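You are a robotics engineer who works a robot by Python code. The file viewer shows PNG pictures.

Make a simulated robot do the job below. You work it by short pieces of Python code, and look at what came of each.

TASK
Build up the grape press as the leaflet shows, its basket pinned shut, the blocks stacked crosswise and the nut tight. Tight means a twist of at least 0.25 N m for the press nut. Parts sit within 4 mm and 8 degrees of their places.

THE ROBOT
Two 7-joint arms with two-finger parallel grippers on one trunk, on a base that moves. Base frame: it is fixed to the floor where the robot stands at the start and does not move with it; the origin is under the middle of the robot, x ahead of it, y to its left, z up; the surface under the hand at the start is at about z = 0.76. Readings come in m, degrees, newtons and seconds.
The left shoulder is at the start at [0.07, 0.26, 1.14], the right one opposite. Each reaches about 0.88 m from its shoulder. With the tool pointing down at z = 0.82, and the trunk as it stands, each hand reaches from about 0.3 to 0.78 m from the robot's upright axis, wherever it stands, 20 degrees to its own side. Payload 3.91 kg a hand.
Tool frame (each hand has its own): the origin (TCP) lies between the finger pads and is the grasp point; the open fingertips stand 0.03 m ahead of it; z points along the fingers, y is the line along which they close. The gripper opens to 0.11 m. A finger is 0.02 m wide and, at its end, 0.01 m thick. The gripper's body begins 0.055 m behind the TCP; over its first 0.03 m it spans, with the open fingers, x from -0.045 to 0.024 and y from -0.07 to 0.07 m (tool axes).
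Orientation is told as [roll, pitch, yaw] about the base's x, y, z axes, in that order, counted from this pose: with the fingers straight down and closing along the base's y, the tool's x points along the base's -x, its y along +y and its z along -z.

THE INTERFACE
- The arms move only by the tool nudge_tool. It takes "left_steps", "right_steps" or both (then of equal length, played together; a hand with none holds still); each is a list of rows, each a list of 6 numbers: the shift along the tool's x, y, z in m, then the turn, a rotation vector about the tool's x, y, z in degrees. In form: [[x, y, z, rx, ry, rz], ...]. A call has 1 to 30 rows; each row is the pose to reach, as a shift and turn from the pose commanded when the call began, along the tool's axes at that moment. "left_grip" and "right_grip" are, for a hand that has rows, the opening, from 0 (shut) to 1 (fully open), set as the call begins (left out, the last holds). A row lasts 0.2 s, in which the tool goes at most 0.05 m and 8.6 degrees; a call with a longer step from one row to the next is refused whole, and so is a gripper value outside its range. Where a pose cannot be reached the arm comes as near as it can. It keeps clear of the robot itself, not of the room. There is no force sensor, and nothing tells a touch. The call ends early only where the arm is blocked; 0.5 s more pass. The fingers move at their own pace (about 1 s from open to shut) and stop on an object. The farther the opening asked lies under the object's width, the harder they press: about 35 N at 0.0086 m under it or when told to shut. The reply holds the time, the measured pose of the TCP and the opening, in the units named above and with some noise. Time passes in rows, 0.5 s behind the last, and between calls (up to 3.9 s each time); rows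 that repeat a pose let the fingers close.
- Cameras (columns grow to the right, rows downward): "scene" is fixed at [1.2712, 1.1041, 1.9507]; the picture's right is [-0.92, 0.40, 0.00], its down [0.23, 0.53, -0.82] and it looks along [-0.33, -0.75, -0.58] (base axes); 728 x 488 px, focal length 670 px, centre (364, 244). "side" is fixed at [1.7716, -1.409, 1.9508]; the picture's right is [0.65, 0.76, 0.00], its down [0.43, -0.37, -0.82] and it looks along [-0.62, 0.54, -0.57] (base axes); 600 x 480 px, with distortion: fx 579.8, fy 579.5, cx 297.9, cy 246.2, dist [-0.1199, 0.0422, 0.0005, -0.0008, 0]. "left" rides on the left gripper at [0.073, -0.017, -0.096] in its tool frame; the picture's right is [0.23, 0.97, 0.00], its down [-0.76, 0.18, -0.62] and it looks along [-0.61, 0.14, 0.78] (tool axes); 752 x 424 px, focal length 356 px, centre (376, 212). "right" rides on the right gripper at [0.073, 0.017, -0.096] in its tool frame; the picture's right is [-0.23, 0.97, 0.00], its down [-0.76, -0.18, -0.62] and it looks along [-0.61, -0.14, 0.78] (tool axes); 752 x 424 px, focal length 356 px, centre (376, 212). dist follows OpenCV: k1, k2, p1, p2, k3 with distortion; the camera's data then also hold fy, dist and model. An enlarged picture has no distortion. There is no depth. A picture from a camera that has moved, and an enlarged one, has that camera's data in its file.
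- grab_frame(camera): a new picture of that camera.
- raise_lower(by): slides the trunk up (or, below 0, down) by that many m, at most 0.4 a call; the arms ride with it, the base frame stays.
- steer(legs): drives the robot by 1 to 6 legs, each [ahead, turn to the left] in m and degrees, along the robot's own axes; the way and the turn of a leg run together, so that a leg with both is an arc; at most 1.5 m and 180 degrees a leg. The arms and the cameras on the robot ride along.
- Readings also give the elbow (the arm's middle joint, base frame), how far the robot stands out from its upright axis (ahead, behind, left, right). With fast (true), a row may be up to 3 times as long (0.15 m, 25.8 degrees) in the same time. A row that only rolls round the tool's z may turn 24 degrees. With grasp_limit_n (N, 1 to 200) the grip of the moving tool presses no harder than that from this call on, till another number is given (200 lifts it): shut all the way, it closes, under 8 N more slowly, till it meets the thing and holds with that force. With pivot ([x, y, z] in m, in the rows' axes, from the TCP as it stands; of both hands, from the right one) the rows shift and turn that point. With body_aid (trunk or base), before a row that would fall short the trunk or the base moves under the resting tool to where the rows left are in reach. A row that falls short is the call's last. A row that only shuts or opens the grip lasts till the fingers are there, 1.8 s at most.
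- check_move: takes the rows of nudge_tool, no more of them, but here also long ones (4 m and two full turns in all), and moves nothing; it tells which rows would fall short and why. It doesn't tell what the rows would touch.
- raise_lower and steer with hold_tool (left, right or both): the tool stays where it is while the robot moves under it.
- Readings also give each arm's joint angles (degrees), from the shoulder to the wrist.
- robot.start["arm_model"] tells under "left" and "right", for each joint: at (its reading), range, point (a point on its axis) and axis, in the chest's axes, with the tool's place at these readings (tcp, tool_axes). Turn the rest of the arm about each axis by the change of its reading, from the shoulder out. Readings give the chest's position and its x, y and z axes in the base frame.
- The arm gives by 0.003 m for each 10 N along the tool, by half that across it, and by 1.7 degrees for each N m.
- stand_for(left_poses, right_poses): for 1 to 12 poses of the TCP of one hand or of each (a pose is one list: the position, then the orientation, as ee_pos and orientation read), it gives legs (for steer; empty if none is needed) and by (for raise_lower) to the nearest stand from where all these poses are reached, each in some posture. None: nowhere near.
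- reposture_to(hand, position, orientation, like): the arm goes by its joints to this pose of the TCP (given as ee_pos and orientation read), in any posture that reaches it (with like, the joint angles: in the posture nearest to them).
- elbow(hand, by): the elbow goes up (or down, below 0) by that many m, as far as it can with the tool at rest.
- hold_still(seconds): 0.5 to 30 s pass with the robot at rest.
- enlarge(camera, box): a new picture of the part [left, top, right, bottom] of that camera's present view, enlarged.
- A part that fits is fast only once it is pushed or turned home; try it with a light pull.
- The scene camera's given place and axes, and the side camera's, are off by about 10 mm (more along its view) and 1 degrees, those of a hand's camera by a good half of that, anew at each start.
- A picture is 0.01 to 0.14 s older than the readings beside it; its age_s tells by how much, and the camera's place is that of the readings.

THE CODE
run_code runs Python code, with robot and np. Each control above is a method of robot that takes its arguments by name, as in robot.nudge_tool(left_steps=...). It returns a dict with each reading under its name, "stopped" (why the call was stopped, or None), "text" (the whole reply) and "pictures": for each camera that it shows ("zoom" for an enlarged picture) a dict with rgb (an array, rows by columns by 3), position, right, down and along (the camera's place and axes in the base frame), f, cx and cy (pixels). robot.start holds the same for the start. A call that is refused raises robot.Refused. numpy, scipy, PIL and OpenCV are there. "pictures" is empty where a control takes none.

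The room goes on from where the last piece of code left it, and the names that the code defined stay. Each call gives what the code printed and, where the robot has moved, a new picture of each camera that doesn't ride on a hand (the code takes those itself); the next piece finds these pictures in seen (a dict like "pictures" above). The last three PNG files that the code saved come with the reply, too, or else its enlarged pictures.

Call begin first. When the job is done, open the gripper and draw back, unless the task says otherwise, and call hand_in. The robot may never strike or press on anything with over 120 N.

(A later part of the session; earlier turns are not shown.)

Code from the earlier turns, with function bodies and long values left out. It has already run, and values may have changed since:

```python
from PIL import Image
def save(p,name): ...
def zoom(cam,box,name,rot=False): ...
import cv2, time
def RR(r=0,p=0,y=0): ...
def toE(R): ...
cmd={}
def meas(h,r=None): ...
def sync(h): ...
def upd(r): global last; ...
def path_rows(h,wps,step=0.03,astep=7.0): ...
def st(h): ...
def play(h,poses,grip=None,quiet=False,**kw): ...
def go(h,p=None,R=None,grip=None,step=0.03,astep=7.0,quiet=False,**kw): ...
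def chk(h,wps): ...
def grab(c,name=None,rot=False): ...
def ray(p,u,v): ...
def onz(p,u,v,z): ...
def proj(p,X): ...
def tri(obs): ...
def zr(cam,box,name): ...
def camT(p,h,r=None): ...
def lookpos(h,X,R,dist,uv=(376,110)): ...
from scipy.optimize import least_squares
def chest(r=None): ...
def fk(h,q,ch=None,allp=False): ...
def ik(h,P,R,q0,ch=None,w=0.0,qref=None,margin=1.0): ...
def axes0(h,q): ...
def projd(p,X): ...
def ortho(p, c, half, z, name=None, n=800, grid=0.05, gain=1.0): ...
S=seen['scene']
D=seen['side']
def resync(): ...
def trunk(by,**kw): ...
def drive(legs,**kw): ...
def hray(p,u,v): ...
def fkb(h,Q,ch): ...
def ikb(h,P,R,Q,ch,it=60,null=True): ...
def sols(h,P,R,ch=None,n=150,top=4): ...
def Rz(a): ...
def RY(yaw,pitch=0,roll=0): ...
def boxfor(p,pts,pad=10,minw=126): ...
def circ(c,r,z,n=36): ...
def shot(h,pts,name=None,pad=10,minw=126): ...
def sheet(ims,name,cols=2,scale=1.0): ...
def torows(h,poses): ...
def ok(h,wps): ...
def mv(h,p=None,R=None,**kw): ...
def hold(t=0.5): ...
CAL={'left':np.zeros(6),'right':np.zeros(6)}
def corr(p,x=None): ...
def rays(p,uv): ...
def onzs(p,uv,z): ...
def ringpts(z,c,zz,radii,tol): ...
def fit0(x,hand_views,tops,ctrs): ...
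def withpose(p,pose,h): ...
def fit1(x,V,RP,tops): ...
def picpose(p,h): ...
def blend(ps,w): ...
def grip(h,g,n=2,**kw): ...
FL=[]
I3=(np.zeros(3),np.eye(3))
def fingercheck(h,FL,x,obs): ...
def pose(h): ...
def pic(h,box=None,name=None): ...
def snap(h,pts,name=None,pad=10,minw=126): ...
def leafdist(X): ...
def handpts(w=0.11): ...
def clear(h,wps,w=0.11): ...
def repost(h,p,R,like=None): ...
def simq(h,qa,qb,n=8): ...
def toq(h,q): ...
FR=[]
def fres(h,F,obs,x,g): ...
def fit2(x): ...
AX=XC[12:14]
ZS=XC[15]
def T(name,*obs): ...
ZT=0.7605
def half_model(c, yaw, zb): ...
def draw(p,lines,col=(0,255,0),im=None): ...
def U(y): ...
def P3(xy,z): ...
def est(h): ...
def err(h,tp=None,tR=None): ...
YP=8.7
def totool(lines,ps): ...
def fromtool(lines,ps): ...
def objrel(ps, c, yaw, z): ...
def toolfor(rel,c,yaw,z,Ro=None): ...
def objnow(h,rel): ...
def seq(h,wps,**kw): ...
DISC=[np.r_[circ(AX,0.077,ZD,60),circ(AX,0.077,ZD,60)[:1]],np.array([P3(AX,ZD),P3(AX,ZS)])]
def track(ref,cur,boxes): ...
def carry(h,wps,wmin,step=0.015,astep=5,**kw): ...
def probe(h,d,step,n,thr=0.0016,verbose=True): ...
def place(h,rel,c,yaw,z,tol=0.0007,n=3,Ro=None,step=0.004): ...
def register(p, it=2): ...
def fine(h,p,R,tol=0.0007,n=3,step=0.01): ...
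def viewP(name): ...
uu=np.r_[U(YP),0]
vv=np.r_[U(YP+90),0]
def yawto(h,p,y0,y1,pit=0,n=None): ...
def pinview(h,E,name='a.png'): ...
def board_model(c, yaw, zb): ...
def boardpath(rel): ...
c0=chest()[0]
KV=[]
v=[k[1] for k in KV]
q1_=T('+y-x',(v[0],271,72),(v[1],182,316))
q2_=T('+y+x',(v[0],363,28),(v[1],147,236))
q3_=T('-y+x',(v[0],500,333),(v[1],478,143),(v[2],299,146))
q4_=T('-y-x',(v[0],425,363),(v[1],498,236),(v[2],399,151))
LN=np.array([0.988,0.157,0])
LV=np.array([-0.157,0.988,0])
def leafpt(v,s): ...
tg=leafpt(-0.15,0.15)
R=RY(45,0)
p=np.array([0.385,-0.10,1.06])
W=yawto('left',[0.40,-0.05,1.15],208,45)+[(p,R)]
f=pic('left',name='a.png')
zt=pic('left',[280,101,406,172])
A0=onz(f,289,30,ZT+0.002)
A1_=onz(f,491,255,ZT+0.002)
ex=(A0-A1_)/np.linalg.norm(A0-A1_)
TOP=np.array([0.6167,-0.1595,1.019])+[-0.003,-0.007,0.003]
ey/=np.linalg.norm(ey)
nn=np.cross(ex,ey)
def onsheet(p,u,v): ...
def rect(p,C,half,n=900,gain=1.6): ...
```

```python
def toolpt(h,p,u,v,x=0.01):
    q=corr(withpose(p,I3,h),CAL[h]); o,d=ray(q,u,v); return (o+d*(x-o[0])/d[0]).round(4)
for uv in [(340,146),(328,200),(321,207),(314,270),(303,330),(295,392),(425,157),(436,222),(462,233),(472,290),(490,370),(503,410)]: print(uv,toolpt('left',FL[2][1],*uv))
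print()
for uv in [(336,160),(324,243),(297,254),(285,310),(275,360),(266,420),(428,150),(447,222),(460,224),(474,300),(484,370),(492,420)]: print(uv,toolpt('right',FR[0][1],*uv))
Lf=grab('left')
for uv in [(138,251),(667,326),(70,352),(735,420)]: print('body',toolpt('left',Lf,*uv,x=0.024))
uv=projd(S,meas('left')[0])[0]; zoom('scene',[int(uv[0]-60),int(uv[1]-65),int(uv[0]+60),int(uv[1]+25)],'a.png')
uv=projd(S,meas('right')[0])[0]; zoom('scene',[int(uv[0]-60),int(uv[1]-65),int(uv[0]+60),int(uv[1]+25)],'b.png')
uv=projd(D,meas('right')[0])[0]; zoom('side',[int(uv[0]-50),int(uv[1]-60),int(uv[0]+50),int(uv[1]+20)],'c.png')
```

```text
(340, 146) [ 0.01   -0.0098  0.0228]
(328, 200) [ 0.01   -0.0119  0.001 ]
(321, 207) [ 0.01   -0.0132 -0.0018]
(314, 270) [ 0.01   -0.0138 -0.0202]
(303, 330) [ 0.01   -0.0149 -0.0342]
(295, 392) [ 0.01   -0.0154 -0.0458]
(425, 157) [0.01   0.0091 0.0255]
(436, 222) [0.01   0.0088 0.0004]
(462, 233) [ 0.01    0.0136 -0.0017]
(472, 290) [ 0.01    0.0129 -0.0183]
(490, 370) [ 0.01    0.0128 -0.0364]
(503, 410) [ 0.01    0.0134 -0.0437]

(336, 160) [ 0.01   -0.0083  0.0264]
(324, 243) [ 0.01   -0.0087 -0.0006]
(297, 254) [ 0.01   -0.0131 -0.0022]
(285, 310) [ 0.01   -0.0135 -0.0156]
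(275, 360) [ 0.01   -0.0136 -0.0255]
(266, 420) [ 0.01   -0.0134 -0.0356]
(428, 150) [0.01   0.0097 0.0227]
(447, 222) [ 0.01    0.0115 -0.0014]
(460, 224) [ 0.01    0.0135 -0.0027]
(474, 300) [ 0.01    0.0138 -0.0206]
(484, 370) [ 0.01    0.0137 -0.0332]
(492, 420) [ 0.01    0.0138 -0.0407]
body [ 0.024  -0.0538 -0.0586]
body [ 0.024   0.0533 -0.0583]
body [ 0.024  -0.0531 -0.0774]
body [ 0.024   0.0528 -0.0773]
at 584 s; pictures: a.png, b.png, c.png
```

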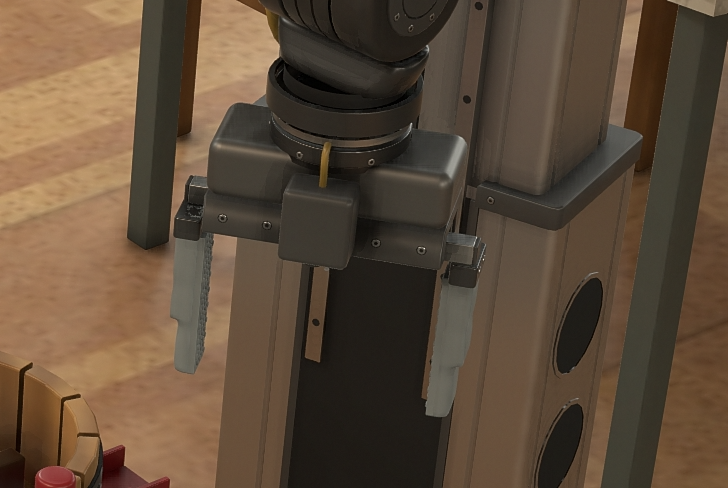

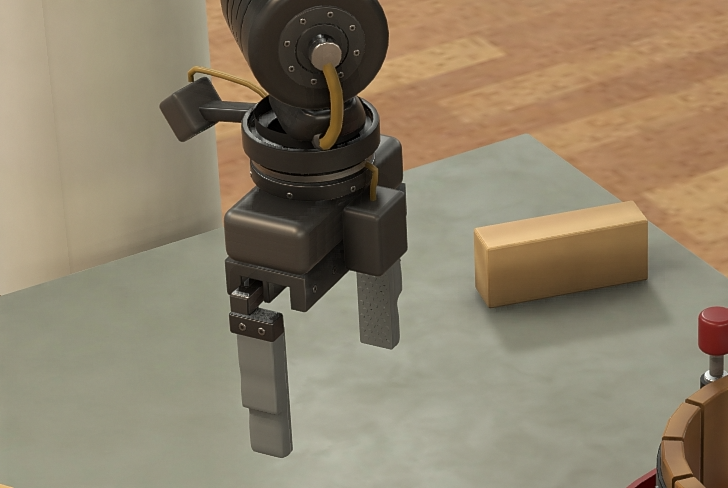

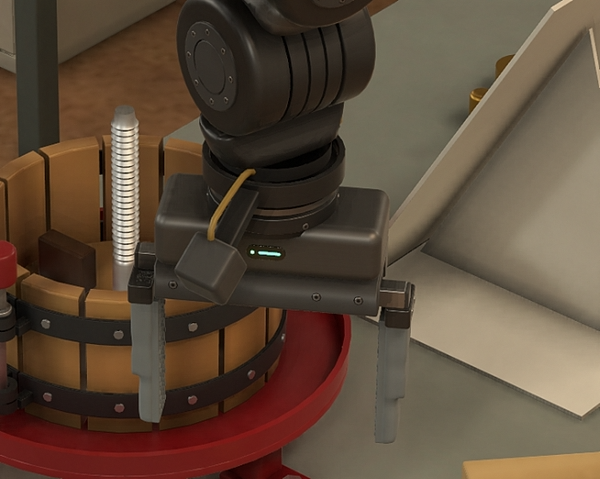

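```python
def boxpts(x0,x1,y0,y1,z0,z1,s=0.002):
    g=[np.linspace(a,b,max(2,int(abs(b-a)/s)+1)) for a,b in ((x0,x1),(y0,y1),(z0,z1))]
    P=np.array(np.meshgrid(*g,indexing='ij')).reshape(3,-1).T
    on=(np.isclose(P,[x0,y0,z0])|np.isclose(P,[x1,y1,z1])).any(1); return P[on]
def gripper(w,cy):
    P={}
    P['fing']=np.concatenate([np.r_[boxpts(-0.0105,0.0105,s*w/2,s*(w/2+0.0105),0,0.028),boxpts(-0.0105,0.0105,s*w/2,s*(w/2+0.014),-0.058,0)] for s in (1,-1)])
    P['body']=np.r_[boxpts(-0.025,0.025,-0.056,0.056,-0.11,-0.055,0.004),boxpts(-0.046,-0.024,-0.02,0.02,-0.11,-0.065,0.004)]
    P['cam']=boxpts(0.055,0.10,cy-0.024,cy+0.024,-0.13,-0.078,0.004)
    return P
def clr(X):
    r=np.hypot(X[:,0],X[:,1]); z=X[:,2]
    sp=np.hypot(np.maximum(r-0.008,0),np.maximum(z-ZS,0))-np.maximum(0.008-r,0)*(z<ZS)
    wl=np.where(z<0.9015,np.maximum(0.080-r,r-0.095),np.hypot(np.maximum(np.maximum(0.080-r,r-0.095),0),z-0.9015))
    hd=np.linalg.norm(np.maximum(np.abs(np.c_[np.abs(X[:,0])-0.0455,X[:,1],z-0.849])-[0.018,0.007,0.013],0),axis=1)
    pn=np.hypot(np.maximum(np.hypot(X[:,0],np.abs(X[:,1])-0.1075)-0.011,0),np.maximum(z-0.928,0))
    return np.array([sp.min(),wl.min(),hd.min(),pn.min()])
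res=[]
GO=gripper(0.034,0.017); GC=gripper(0.030,0.017)
# press frame; hand yaw 0: camera toward -u, hand on the +u side; block at v=+0.0376 so the spindle is at tool y<0
for u0 in np.arange(0.010,0.036,0.003):
    for tl in (5,10,15,20,25,30):
        for dz in (0.0,0.004,0.008):
            p=np.array([u0,0.0376,0.882+dz]); R=RR(0,tl,0)
            c=[clr(GO[k]@R.T+p) for k in GO]
            res.append((round(min(x.min() for x in c)*1000,1),round(u0,3),tl,dz,[(x*1000).round(1).tolist() for x in c]))
res.sort(reverse=True)
for r in res[:12]: print(r)
```

```text
(np.float64(2.6), np.float64(0.022), 15, 0.008, [[3.1, 2.6, 3.7, 29.7], [4.2, 35.2, 74.7, 22.8], [25.8, 78.1, 121.1, 55.3]])
(np.float64(2.2), np.float64(0.022), 15, 0.004, [[3.1, 2.2, 3.3, 29.7], [4.2, 31.2, 70.7, 19.1], [24.8, 74.1, 117.2, 51.6]])
(np.float64(2.1), np.float64(0.019), 25, 0.008, [[2.1, 2.5, 9.6, 29.0], [11.7, 27.8, 67.3, 25.9], [25.8, 82.4, 126.8, 58.8]])
(np.float64(2.1), np.float64(0.019), 20, 0.008, [[2.1, 3.3, 7.7, 29.0], [6.4, 31.6, 71.1, 24.0], [25.5, 80.6, 124.3, 57.2]])
(np.float64(2.1), np.float64(0.019), 20, 0.004, [[2.1, 2.7, 6.5, 29.0], [6.4, 27.6, 67.1, 20.3], [24.1, 76.6, 120.4, 53.4]])
(np.float64(2.0), np.float64(0.019), 20, 0.0, [[2.1, 2.0, 5.3, 29.0], [6.4, 23.6, 63.1, 16.8], [23.3, 72.6, 116.6, 49.7]])
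(np.float64(1.9), np.float64(0.022), 20, 0.008, [[2.4, 1.9, 5.3, 29.7], [9.4, 31.6, 71.1, 24.9], [25.1, 80.6, 124.8, 57.0]])
(np.float64(1.8), np.float64(0.025), 10, 0.008, [[6.1, 1.8, 3.1, 30.6], [2.1, 38.3, 77.8, 21.4], [26.8, 74.9, 117.4, 53.1]])
(np.float64(1.7), np.float64(0.022), 15, 0.0, [[3.1, 1.7, 3.1, 29.7], [4.2, 27.2, 66.7, 15.5], [24.5, 70.1, 113.3, 47.9]])
(np.float64(1.7), np.float64(0.019), 25, 0.004, [[2.1, 1.7, 8.0, 29.0], [11.7, 23.8, 63.3, 22.5], [24.2, 78.4, 122.9, 55.0]])
(np.float64(1.6), np.float64(0.019), 30, 0.008, [[2.1, 1.6, 11.3, 29.1], [16.9, 21.8, 63.3, 28.2], [27.8, 83.6, 126.5, 60.4]])
(np.float64(1.6), np.float64(0.016), 30, 0.008, [[1.6, 3.0, 13.8, 28.5], [13.9, 21.8, 63.2, 26.7], [27.1, 83.6, 126.9, 60.1]])
at 584 s; pictures: none, as the robot has not moved
```

```python
KD=np.array([0.110,0.030,0.046])
def kcorn(c,yaw,zb,dm=None):
    dm=KD if dm is None else dm
    s=np.array([[a,b,k] for a in(-.5,.5) for b in(-.5,.5) for k in(0,1)])*dm
    return s@Rz(yaw).T+[c[0],c[1],zb]
def block_model(c,yaw,zb):
    k=kcorn(c,yaw,zb); return [k[[1,3,7,5,1]],k[[0,2,6,4,0]]]+[k[[i,i+1]] for i in (0,2,4,6)]
def outline(p,c,yaw,zb=None):
    zb=ZT if zb is None else zb
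    a=p['rgb'].astype(float); s=(a[...,0]-a[...,2])/(a.sum(2)+1)
    m=((s>0.135)&(a[...,1]>0.55*a[...,0])&(a[...,0]>75)).astype('u1')
    m=cv2.morphologyEx(m,cv2.MORPH_OPEN,np.ones((3,3),'u1'))
    n,lab=cv2.connectedComponents(m); u,v=projd(p,P3(c,zb+0.046))[0]; l=lab[int(v),int(u)]
    if l==0: raise RuntimeError('no block')
    cs,_=cv2.findContours((lab==l).astype('u1'),cv2.RETR_EXTERNAL,cv2.CHAIN_APPROX_NONE); P=max(cs,key=len)[:,0].astype(float)+0.5
    H,W=m.shape; return P[(P[:,0]>3)&(P[:,0]<W-3)&(P[:,1]>3)&(P[:,1]<H-3)]
from scipy.spatial import ConvexHull
def hullres(p,P,k):
    h=ConvexHull(projd(p,k)); dist=np.linalg.norm(k.mean(0)-p['position'])
    return ((P@h.equations[:,:2].T+h.equations[:,2]).max(1)+0.5)*dist/p['f']*1000
def fitblock(views,c,yaw,dims=False):
    Ps=[outline(p,c,yaw) for p in views]
    def f(x): return np.concatenate([hullres(p,P,kcorn(x[:2],x[2],ZT,x[3:6] if dims else KD-0.0008)) for p,P in zip(views,Ps)])
    x0=np.r_[c[:2],yaw,KD] if dims else np.r_[c[:2],yaw]
    s=least_squares(f,x0,x_scale=[.001,.001,1]+[.001]*3*dims,loss='soft_l1',f_scale=0.7); print('block',s.x.round(4),'rms',round(float(np.median(np.abs(s.fun))),2)); return s.x
x=fitblock([k[1] for k in KV],(0.696,-0.367),-68,True)
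k3=fitblock([k[1] for k in KV],(0.696,-0.367),-68)
def kgrasp(c,yaw,zb,u0=0.022,tl=18,dz=0.007):
    # hand toward the block's +axis end, leaning that way; camera over the other end
    return P3(np.array(c[:2])+u0*U(yaw),zb+0.046+dz),RY(yaw,tl)
DK=0.0376
for side in (1,-1):
    for yw in (YP,YP+180):
        p,R=kgrasp(AX+side*DK*U(YP+90),yw,0.836)
        print(side,yw,sols('right',p,R,top=1),sols('right',p+[0,0,0.11],R,top=1))
        Rp=Rz(-YP); pl=Rp@(p-P3(AX,0)); print('   ',[(clr(GO[k]@(Rp@R).T+pl)*1000).round(1).tolist() for k in GO])
```

```text
block [ 6.95600e-01 -3.67100e-01 -6.83252e+01  1.08400e-01  2.98000e-02
  4.67000e-02] rms 0.43
block [  0.6954  -0.3672 -68.2144] rms 0.67
1 8.7 [(11, [81, -2, -135, 88, -39, 10, -160], [0.63, -0.43, 1.31])] [(17, [91, 5, -122, 102, -51, 10, -155], [0.65, -0.45, 1.38])]
    [[2.6, 2.1, 4.4, 29.7], [7.3, 32.1, 71.6, 23.1], [24.8, 78.7, 122.4, 55.4]]
1 188.7 [(12, [16, 9, -69, 106, 0, -102, -93], [0.43, -0.6, 1.03])] [(3, [92, -19, -126, 119, -74, -23, 68], [0.55, -0.33, 1.38])]
    [[2.6, 2.1, 4.4, 29.7], [7.3, 32.1, 71.6, 23.1], [8.6, 86.1, 120.1, 73.8]]
-1 8.7 [(6, [79, 11, -131, 99, -44, 1, -166], [0.66, -0.5, 1.3])] [(15, [90, 16, -122, 113, -53, 4, -157], [0.68, -0.52, 1.37])]
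    [[2.6, 2.1, 4.4, 29.7], [7.3, 32.1, 71.6, 23.1], [8.6, 86.1, 120.1, 73.8]]
-1 188.7 [(13, [11, 20, -66, 117, -1, -101, -93], [0.43, -0.68, 1.04])] [(6, [91, -16, -133, 132, -74, -31, 79], [0.57, -0.35, 1.38])]
    [[2.6, 2.1, 4.4, 29.7], [7.3, 32.1, 71.6, 23.1], [24.8, 78.7, 122.4, 55.4]]
at 584 s; pictures: none, as the robot has not moved
```

```python
KD=np.array([0.1095,0.030,0.046])
for hd in (15,21,28):
    for cz in (1.3,1.39):
        print(hd,cz,[[s[0],s[1][6]] for side in (1,-1) for dz in (0,0.11) for s in sols('right',kgrasp(AX+side*DK*U(YP+90),YP,0.836+dz)[0],RY(YP,18),(P3(c0,cz),Rz(hd)),top=1,n=60)])
def pickblock(h,k,yaw,u0,tl,dz,y_from,via_z=0.95):
    G,RG=kgrasp(k[:2],yaw,ZT,u0,tl,dz)
    W=yawto(h,G+[0,0,max(via_z-G[2],0.1)],y_from,yaw,tl)+[(G+[0,0,0.06],RG)]
    c=clear(h,W+[(G,RG)],0.055); print('clear',c)
    if c.min()<0.02: raise RuntimeError('tight')
    seq(h,W,grip=0.52,astep=8); hold()
    pre0=pic(h)
    fine(h,G,RG,n=2); pre=pic(h)
    w=grip(h,0.0,6); hold(); g0=pic(h); print('width',w)
    if not 0.025<w<0.033: raise RuntimeError('odd width')
    GP=blend([g0['pose'],pre['pose']],(1,1))
    ch=k[:2]+((GP[0][:2]-k[:2])@U(yaw+90))*U(yaw+90)
    rel=objrel(GP,ch,yaw,ZT); H=totool(block_model(ch,yaw,ZT),GP)
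    mv(h,cmd[h][0]+[0,0,0.015],step=0.004); hold(1.5); g1=pic(h)
    Mk=block_model(k[:2],yaw,ZT)
    sheet([draw(pre0,Mk),draw(pre,Mk),draw(g0,fromtool(H,g0['pose'])),draw(g1,fromtool(H,g1['pose']))],'a.png')
    return rel,H
yk=k3[2]+360
relK,HK=pickblock('right',k3,yk,0.022,18,0.007,130)
```

```text
15 1.3 [[9, -162], [13, -156], [8, -164], [15, -157]]
15 1.39 [[3, -168], [10, -161], [2, -169], [9, -163]]
21 1.3 [[12, -159], [20, -152], [10, -161], [18, -153]]
21 1.39 [[6, -166], [13, -158], [4, -168], [12, -160]]
28 1.3 [[15, -156], [24, -148], [13, -158], [22, -149]]
28 1.39 [[9, -163], [17, -154], [6, -166], [15, -157]]
clear [0.171 0.494 0.151]
right pos [0.7017, -0.3895, 0.8742] ori [0.1, 18.0, -68.1] w 0.0572 q [75.3, 30.8, -124.3, 80.0, -31.8, 4.0, -123.1] t 589.4
  err mm [ 0.7  0.2 -0.2] deg [-0.04 -0.11  0.07] w 0.0572
width 0.0291
right pos [0.7064, -0.3877, 0.829] ori [0.0, 17.9, -68.1] w 0.0291 q [69.8, 27.1, -124.6, 70.5, -28.7, 6.6, -125.9] t 596.9
at 598 s; pictures: scene, side, a.png
```

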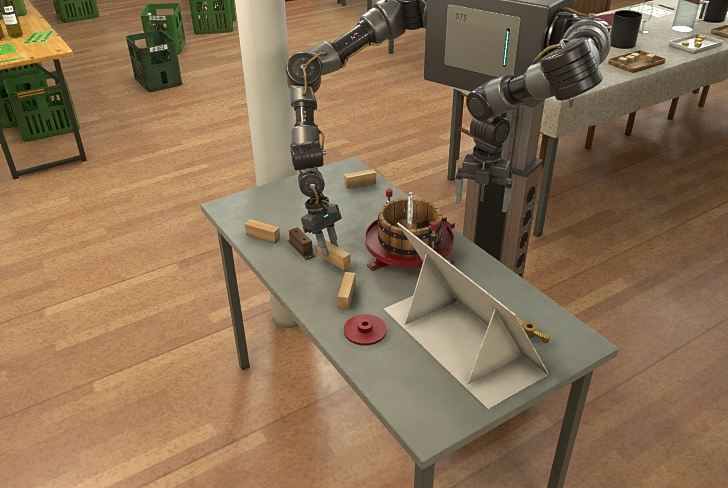

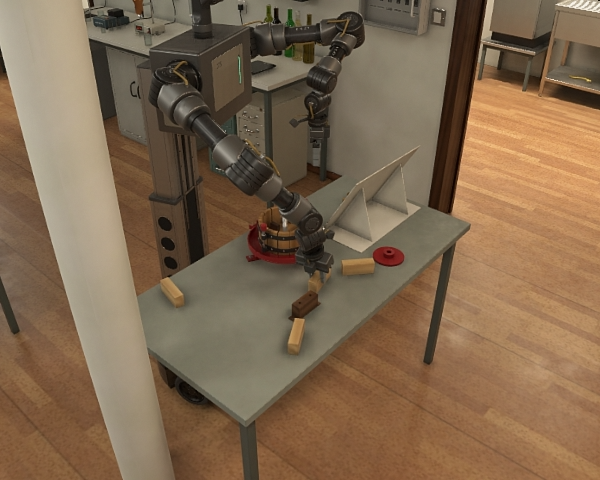

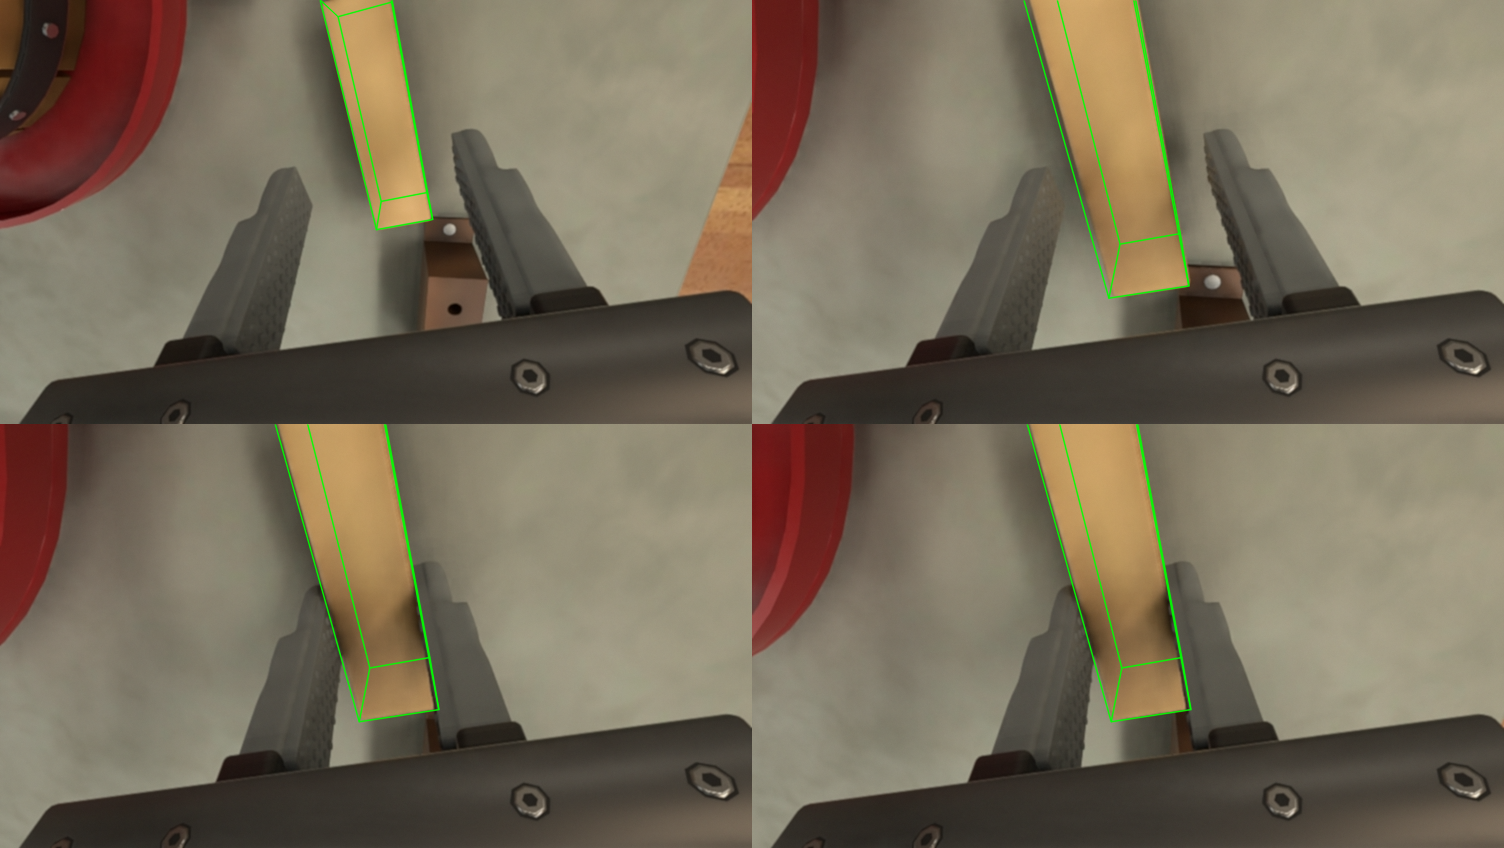

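```python
mv('left',[0.36,0.02,1.17],RY(70))
trunk(-0.07,hold_tool='right')
def PF(u,v): return AX+u*U(YP)+v*U(YP+90)
y9=YP+360
W=[toolfor(relK,k3[:2],yk,0.83),toolfor(relK,PF(0.2,-0.03),yk+35,0.90),toolfor(relK,PF(0.15,-0.01),y9,0.915),toolfor(relK,PF(0.08,DK*0.8),y9,0.915),toolfor(relK,PF(0.04,DK+0.003),y9,0.915),toolfor(relK,PF(0,DK),y9,0.915),toolfor(relK,PF(0,DK),y9,0.836)]
print(clear('right',W,0.03),ok('right',W))
carry('right',W[:-1],0.025)
place('right',relK,PF(-0.0002,DK+0.0003),y9,0.907)
def look(h,H,extra=[]):
    g=pic(h); sheet([g,draw(g,fromtool(H,g['pose'])+DISC[1:]+extra)],'a.png'); return g
RIM=[np.r_[circ(AX+[-0.0005,0.001],0.08,0.9015,60),circ(AX+[-0.0005,0.001],0.08,0.9015,60)[:1]]]
g=look('right',HK,RIM)
zoom('side',[245,170,345,270],'b.png');zoom('scene',[350,165,470,265],'c.png')
```

```text
left pos [0.3595, 0.0186, 1.1697] ori [-0.2, 0.2, 69.8] w 0.1097 q [121.1, 42.2, -125.8, 130.8, -64.8, 8.4, -145.0] t 600.1
chest [0.131, -0.4323, 1.3233]
left pos [0.3594, 0.0204, 1.0988] ori [-0.2, 0.1, 69.8] w 0.1097 q [120.9, 41.9, -126.5, 130.7, -64.3, 7.9, -145.1] t 601.9
right pos [0.7059, -0.3878, 0.8291] ori [0.0, 17.9, -68.1] w 0.0291 q [79.1, 31.5, -125.5, 83.5, -32.7, 4.2, -120.7] t 601.9
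[0.029 0.523 0.006] True
right pos [0.4857, -0.2828, 0.968] ori [0.1, 18.0, 8.5] w 0.0291 q [98.7, 3.1, -125.8, 106.7, -44.5, 14.4, -148.9] t 611.4
obj [ 0.4651 -0.2863  0.9066] [0.07 0.1  8.38] err [ 0.   0.5 -0.4]
at 614 s; pictures: scene, side, a.png, b.png, c.png
```

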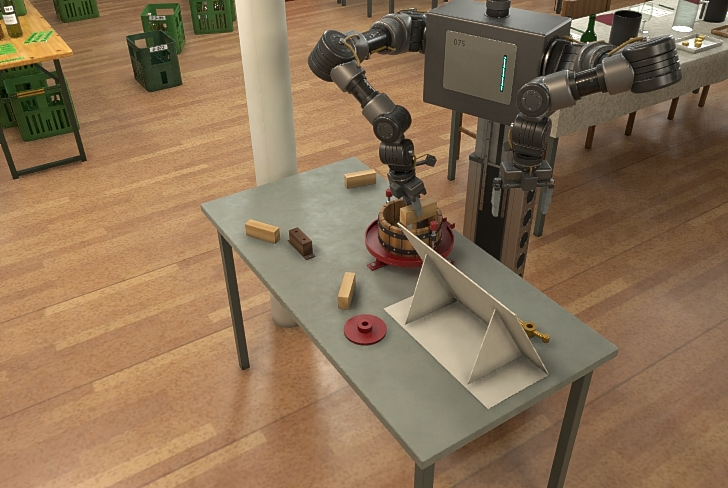

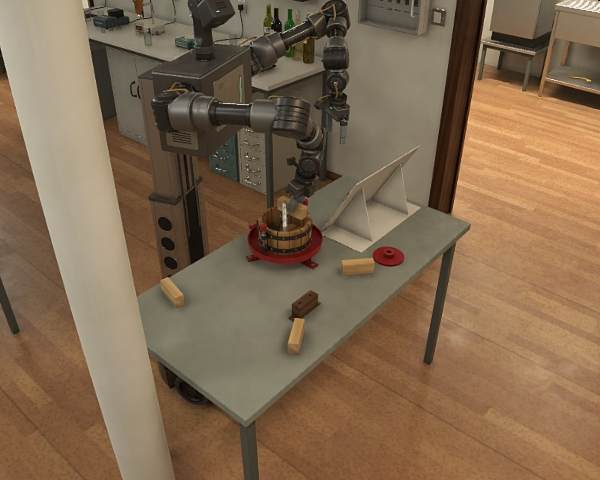

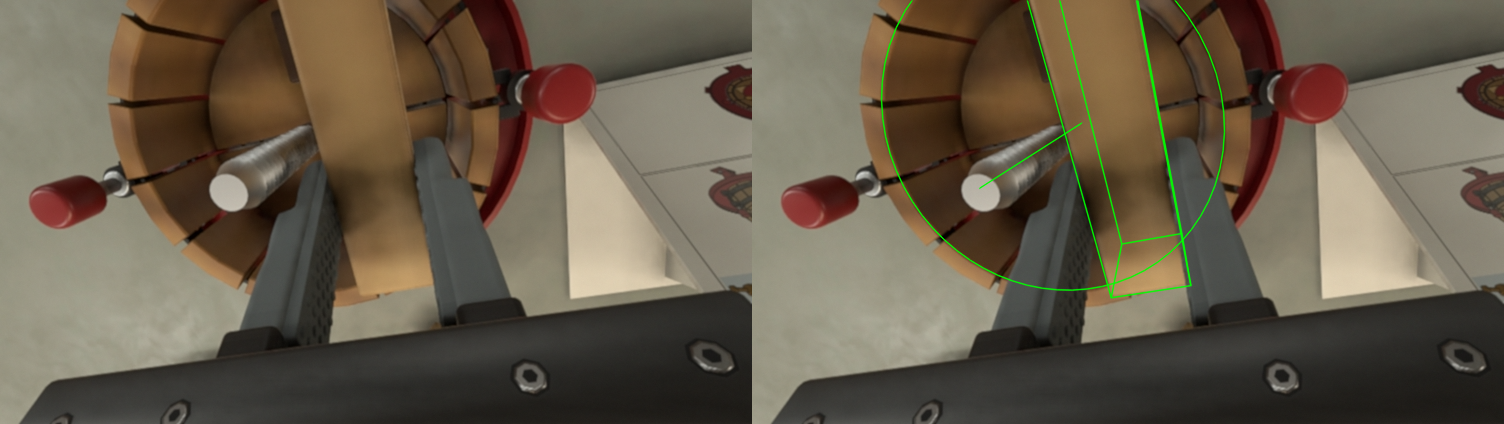

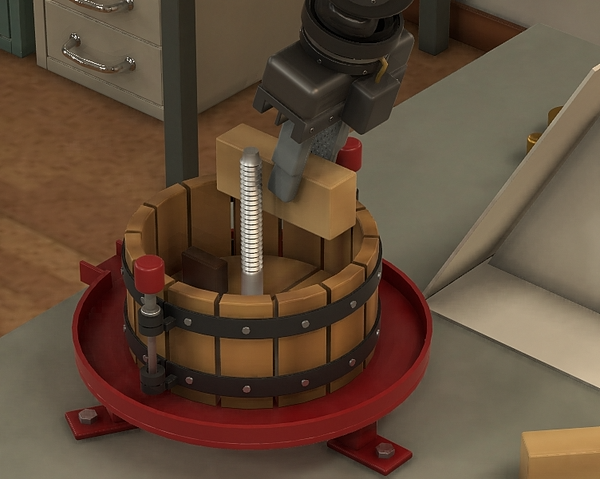

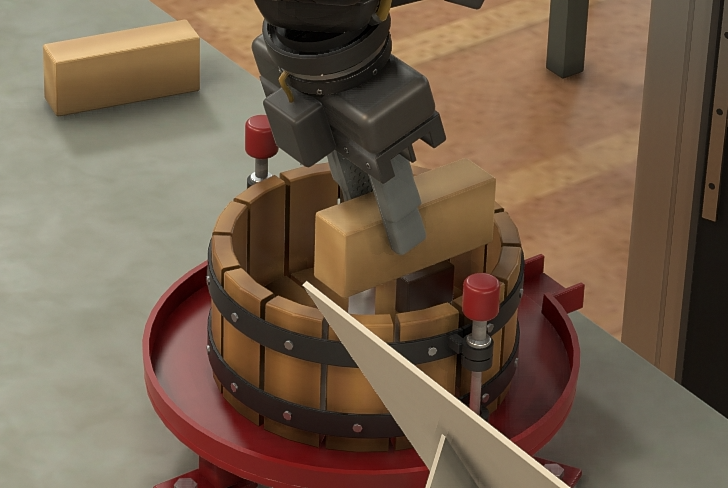

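```python
def descend(h,rel,ztarget,coarse=0.006):
    z=(cmd[h][0]+cmd[h][1]@rel[0])[2]; n=int((z-ztarget-0.003)/coarse)
    hit,e=probe(h,[0,0,-1],(z-ztarget-0.003)/n,n,thr=0.003)
    if hit: print('EARLY CONTACT',objnow(h,rel)); return False
    hit,e=probe(h,[0,0,-1],0.0013,8,thr=0.0019); o=objnow(h,rel); print(hit,o, 'uv',(Rz(-YP)@(o[0]-P3(AX,0))).round(4)); return hit
descend('right',relK,0.835)
g=look('right',HK,RIM); zoom('side',[245,170,345,270],'b.png')
```

```text
cmd [ 0.4871 -0.2846  0.9542] err [-1.1  0.7 -0.6] [-0.02  0.2  -0.3 ] 0.0291
  cmd [ 0.4871 -0.2846  0.948 ] err [-0.2  1.8 -0.3] [ 0.    0.11 -0.32] 0.0291
  cmd [ 0.4871 -0.2846  0.9417] err [-0.8  2.3 -1.1] [ 0.02  0.08 -0.31] 0.0291
  cmd [ 0.4871 -0.2846  0.9354] err [-0.5  1.7 -0.5] [ 0.01  0.12 -0.31] 0.0291
  cmd [ 0.4871 -0.2846  0.9291] err [-0.8  0.7 -1. ] [ 0.03  0.06 -0.32] 0.0291
  cmd [ 0.4871 -0.2846  0.9229] err [-0.3  1.5 -1.3] [-0.06  0.14 -0.29] 0.0291
  cmd [ 0.4871 -0.2846  0.9166] err [-0.5 -0.5 -0.4] [ 0.03  0.07 -0.31] 0.0291
  cmd [ 0.4871 -0.2846  0.9103] err [-1.1  1.9 -0.4] [ 0.    0.13 -0.22] 0.0291
  cmd [ 0.4871 -0.2846  0.9041] err [-0.4  0.7 -0.1] [ 0.04  0.08 -0.36] 0.0291
  cmd [ 0.4871 -0.2846  0.8978] err [-0.3  2.6  0.3] [ 0.    0.09 -0.35] 0.0291
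  cmd [ 0.4871 -0.2846  0.8915] err [-1.6  0.9 -0.3] [ 0.    0.11 -0.31] 0.0291
  cmd [ 0.4871 -0.2846  0.8902] err [-0.4  2.1 -0.7] [ 0.02  0.07 -0.35] 0.0291
  cmd [ 0.4871 -0.2846  0.8889] err [-1.   1.9 -0.4] [ 0.    0.09 -0.3 ] 0.0291
  cmd [ 0.4871 -0.2846  0.8876] err [-1.1  2.3  0.9] [ 0.02  0.06 -0.32] 0.0291
  cmd [ 0.4871 -0.2846  0.8863] err [-1.4  2.2  2.2] [ 0.03  0.06 -0.32] 0.0291
True (array([ 0.46420271, -0.28548288,  0.83497721]), array([0.03496607, 0.05744251, 8.37739236])) uv [-0.0009  0.0393  0.835 ]
at 623 s; pictures: scene, side, a.png, b.png
```

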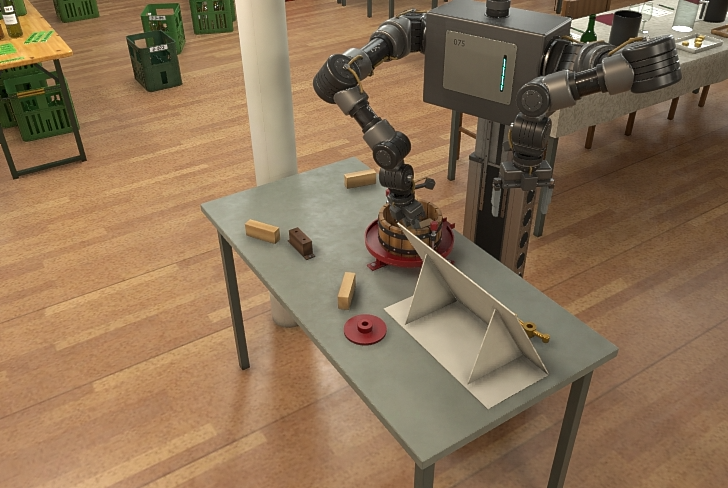

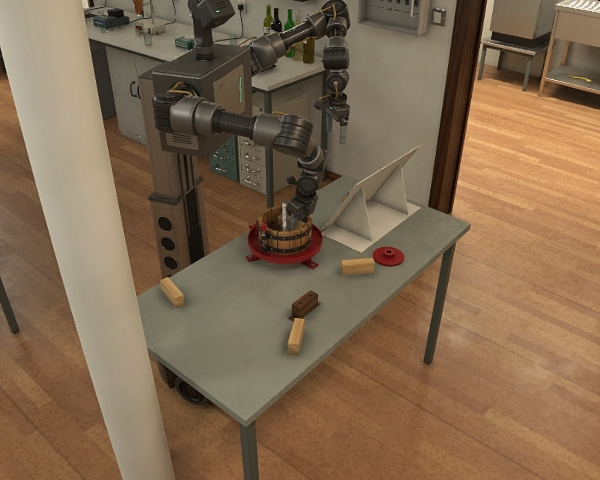

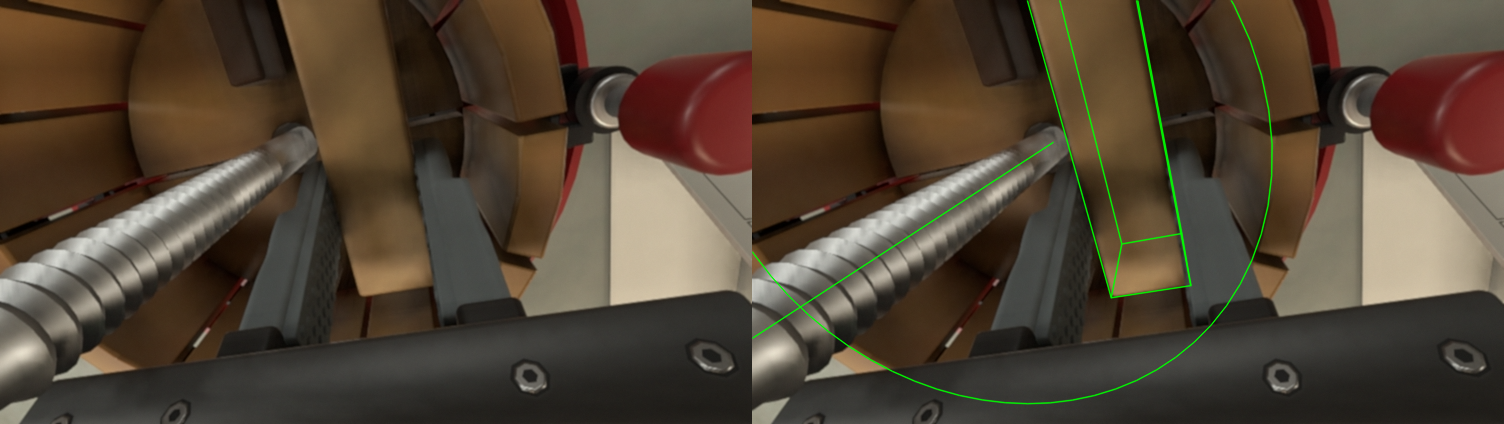

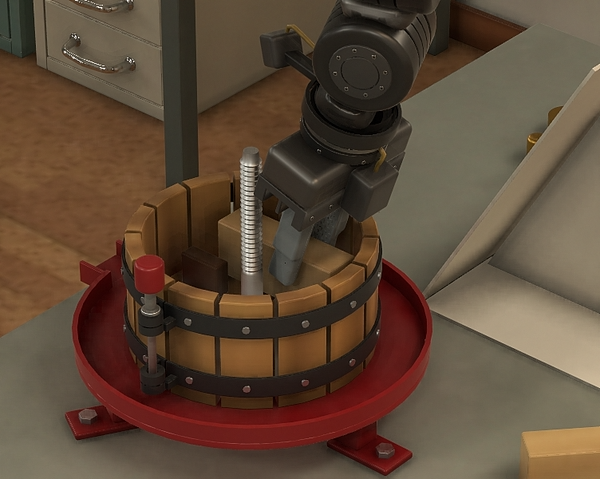

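```python
go('right',cmd['right'][0]+[0,0,0.003],quiet=True)
go('right',cmd['right'][0]-0.0008*vv+0.0004*uu,quiet=True)
go('right',cmd['right'][0]-[0,0,0.0016],quiet=True); hold(); o=objnow('right',relK); print((Rz(-YP)@(o[0]-P3(AX,0))).round(4))
print(grip('right',0.32,4))
mv('right',cmd['right'][0]+[0,0,0.035],step=0.005)
mv('right',cmd['right'][0]+[0,0,0.10],step=0.015)
R=RY(350,12); p=lookpos('right',P3(AX,0.87),R,0.31,(376,110)); print(clear('right',[(p,R)])); mv('right',p,R,grip=1); hold()
z=snap('right',np.r_[circ(AX,0.10,0.84),circ(AX,0.10,0.9)],pad=0)
L1M=[block_model(PF(0,s*DK),YP,0.8355)[0] for s in (1,-1)]
sheet([z,draw(z,L1M+RIM)],'a.png')
for k,nm in [((0.835,-0.605),'K2'),((0.46,-0.77),'K1')]: print(nm,[ (y,sols('right',*kgrasp(k,y,ZT),top=1)) for y in ((127,307) if nm=='K2' else (175,))])
```

```text
[-1.000e-04  3.750e-02  8.362e-01]
0.0352
right pos [0.4861, -0.2845, 0.9207] ori [0.1, 18.0, 8.5] w 0.0352 q [93.1, 2.1, -128.3, 102.2, -43.6, 11.5, -152.4] t 627.9
right pos [0.4869, -0.283, 1.0238] ori [0.1, 18.0, 8.5] w 0.0352 q [105.1, 5.2, -122.0, 110.9, -46.3, 18.9, -145.8] t 629.7
[0.112 0.627 0.044]
right pos [0.4702, -0.314, 1.0631] ori [0.2, 12.0, -10.3] w 0.1097 q [111.0, 8.7, -118.0, 125.8, -47.7, 9.0, -117.7] t 630.9
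K2 [(127, [(24, [22, 20, 5, 73, -38, -91, -72], [0.52, -0.67, 1.0])]), (307, [(21, [40, 22, 43, 35, -44, -93, 81], [0.6, -0.66, 1.07])])]
K1 [(175, [(15, [-9, 75, -92, 128, 49, -54, -95], [0.46, -0.95, 1.2])])]
at 631 s; pictures: scene, side, a.png
```

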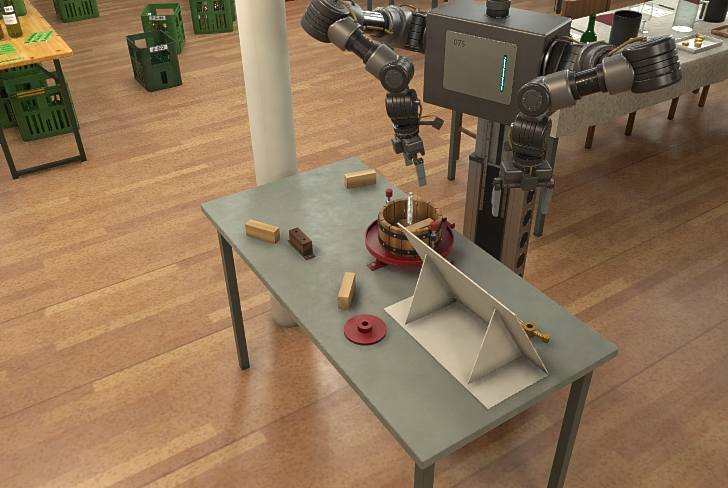

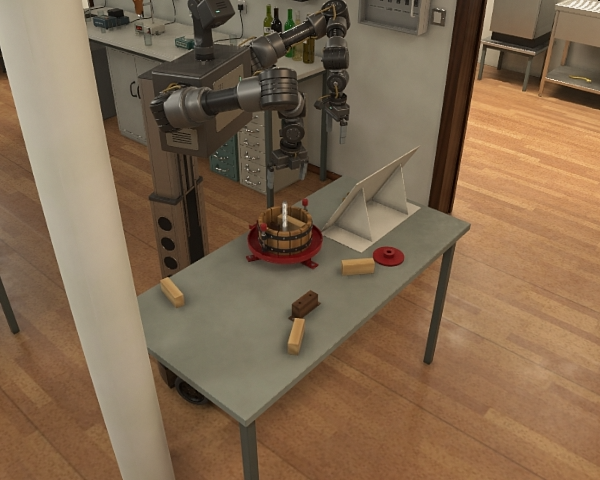

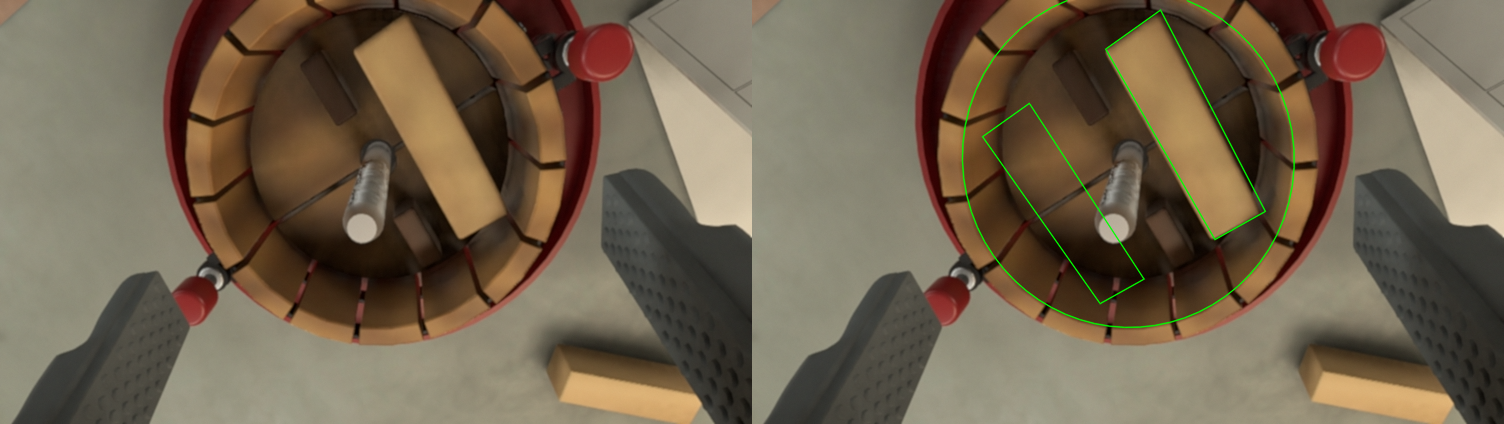

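```python
def survey(h,C,views,rad=0.07,zmin=0.93):
    out=[]
    for yaw,pit,dist,uv in views:
        R=RY(yaw,pit); p=lookpos(h,C,R,dist,uv); p[2]=max(p[2],zmin)
        W=[(P3(cmd[h][0]*0.3+p*0.7,max(cmd[h][0][2],p[2])),R),(p,R)]
        c=clear(h,W); print(p.round(3),c)
        if c.min()<0.03 or not ok(h,W): continue
        seq(h,W,astep=8); hold(1.0)
        out.append(snap(h,np.r_[circ(C,rad,0.76),circ(C,rad,0.81)],pad=0))
    return out
V2=survey('right',np.array([0.835,-0.605,0.79]),[(290,5,0.30,(376,110)),(210,8,0.30,(376,110)),(140,8,0.28,(376,110))])
k2=fitblock(V2,(0.835,-0.605),-53)
sheet([draw(p,block_model(k2[:2],k2[2],ZT)) for p in V2],'c.png')
```

```text
[ 0.835 -0.58   0.974] [0.142 0.367 0.082]
right pos [0.8324, -0.5812, 0.9719] ori [-0.1, 5.2, -70.2] w 0.1097 q [99.0, 49.3, -127.0, 79.9, -57.7, 14.8, -139.5] t 636.0
[ 0.851 -0.606  0.975] [0.379 0.342 0.363]
right pos [0.8498, -0.6064, 0.9752] ori [-0.1, 8.0, -150.2] w 0.1097 q [91.9, 56.6, -111.5, 83.0, -63.1, 0.1, -64.5] t 639.9
[ 0.837 -0.616  0.955] [0.407 0.338 0.377]
right pos [0.836, -0.6165, 0.9544] ori [-0.1, 7.9, 139.9] w 0.1097 q [83.8, 53.4, -102.7, 80.9, -72.8, -8.8, 6.1] t 643.4
Traceback (most recent call last):
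  File "code97", line 13, in <module>
    k2=fitblock(V2,(0.835,-0.605),-53)
  File "code92", line 26, in fitblock
    s=least_squares(f,x0,x_scale=[.001,.001,1]+[.001]*3*dims,loss='soft_l1',f_scale=0.7); print('block',s.x.round(4),'rms',round(float(np.median(np.abs(s.fun))),2)); return s.x
  File "code92", line 24, in f
    def f(x): return np.concatenate([hullres(p,P,kcorn(x[:2],x[2],ZT,x[3:6] if dims else KD-0.0008)) for p,P in zip(views,Ps)])
                                     ~~~~~~~^^^^^^^^^^^^^^^^^^^^^^^^^^^^^^^^^^^^^^^^^^^^^^^^^^^^^^^^
  File "code92", line 20, in hullres
    h=ConvexHull(projd(p,k)); dist=np.linalg.norm(k.mean(0)-p['position'])
scipy.spatial._qhull.QhullError: QH6013 qhull input error: input is less than 2-dimensional since all points have the same x coordinate -1e+04

While executing:  | qhull i Qt
Options selected for Qhull 2020.2.r 2020/08/31:
  run-id 833994252  incidence  Qtriangulate  _pre-merge  _zero-centrum
  _max-width 1.7e+04  Error-roundoff 2.1e-11  _one-merge 1e-10
  _near-inside 5.2e-10  Visible-distance 4.2e-11  U-max-coplanar 4.2e-11
  Width-outside 8.3e-11  _wide-facet 2.5e-10  _maxoutside 1.2e-10
at 644 s; pictures: scene, side, 1164_zoom.png, 1169_zoom.png, 1174_zoom.png
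```

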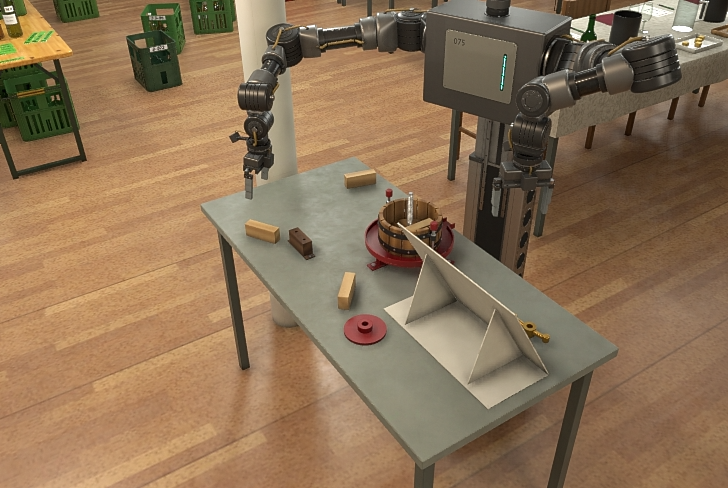

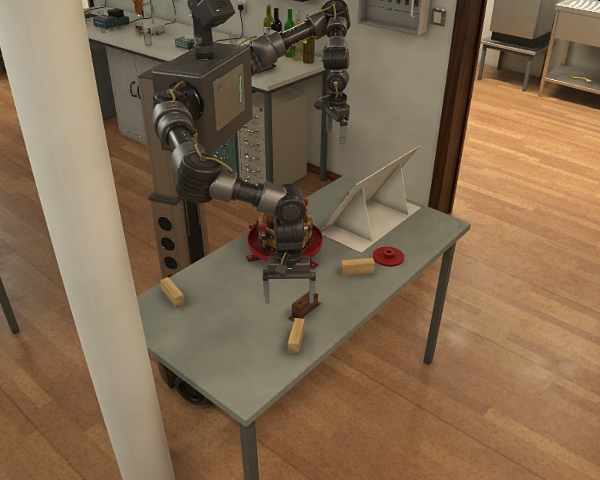

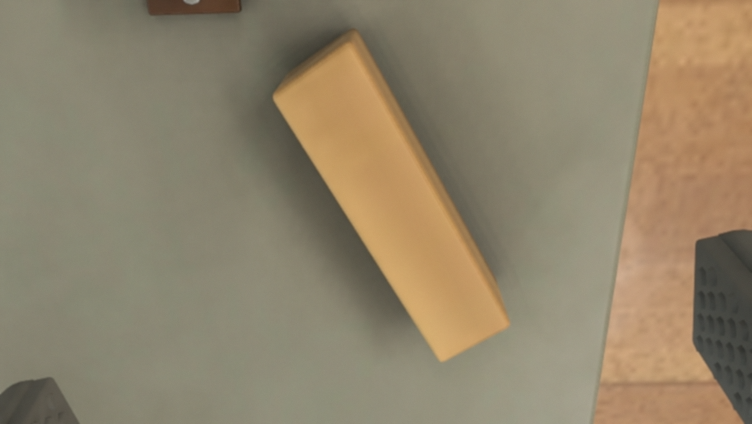

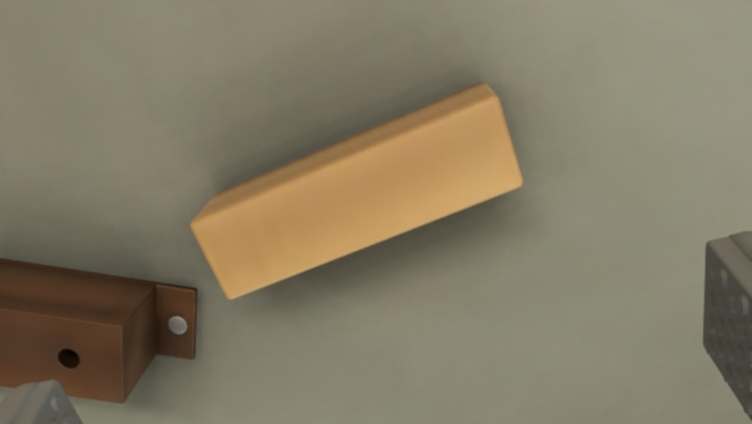

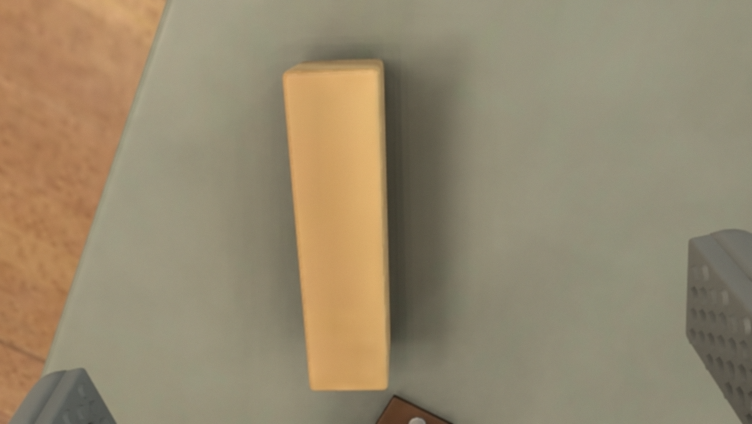

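```python
def fitblock(views,c,yaw):
    Ps=[outline(p,c,yaw) for p in views]; x0=np.r_[c[:2],yaw]; sc=np.array([.001,.001,1])
    def f(d):
        x=x0+d*sc; return np.concatenate([hullres(p,P,kcorn(x[:2],x[2],ZT,KD-0.0008)) for p,P in zip(views,Ps)])
    s=least_squares(f,np.zeros(3),loss='soft_l1',f_scale=0.7,bounds=(-40,40)); x=x0+s.x*sc; print('block',x.round(4),'med',round(float(np.median(np.abs(s.fun))),2)); return x
k2=fitblock(V2,(0.835,-0.605),-53)
sheet([draw(p,block_model(k2[:2],k2[2],ZT)) for p in V2],'c.png')
yk=k2[2]+180
relK,HK=pickblock('right',k2,yk,0.022,18,0.007,140,via_z=0.92)
```

```text
block [  0.8427  -0.5953 -51.6606] med 0.45
clear [0.367 0.36  0.34 ]
right pos [0.8249, -0.5749, 0.8722] ori [0.2, 17.9, 128.4] w 0.0573 q [76.3, 41.0, -108.8, 74.1, -68.2, -18.9, 25.3] t 645.9
  err mm [ 0.1 -0.   0.5] deg [0.05 0.13 0.13] w 0.0573
width 0.0293
right pos [0.8313, -0.5771, 0.8287] ori [0.2, 17.8, 128.5] w 0.0293 q [71.3, 38.0, -109.0, 65.8, -62.4, -18.4, 20.6] t 653.4
at 655 s; pictures: scene, side, c.png, a.png
```

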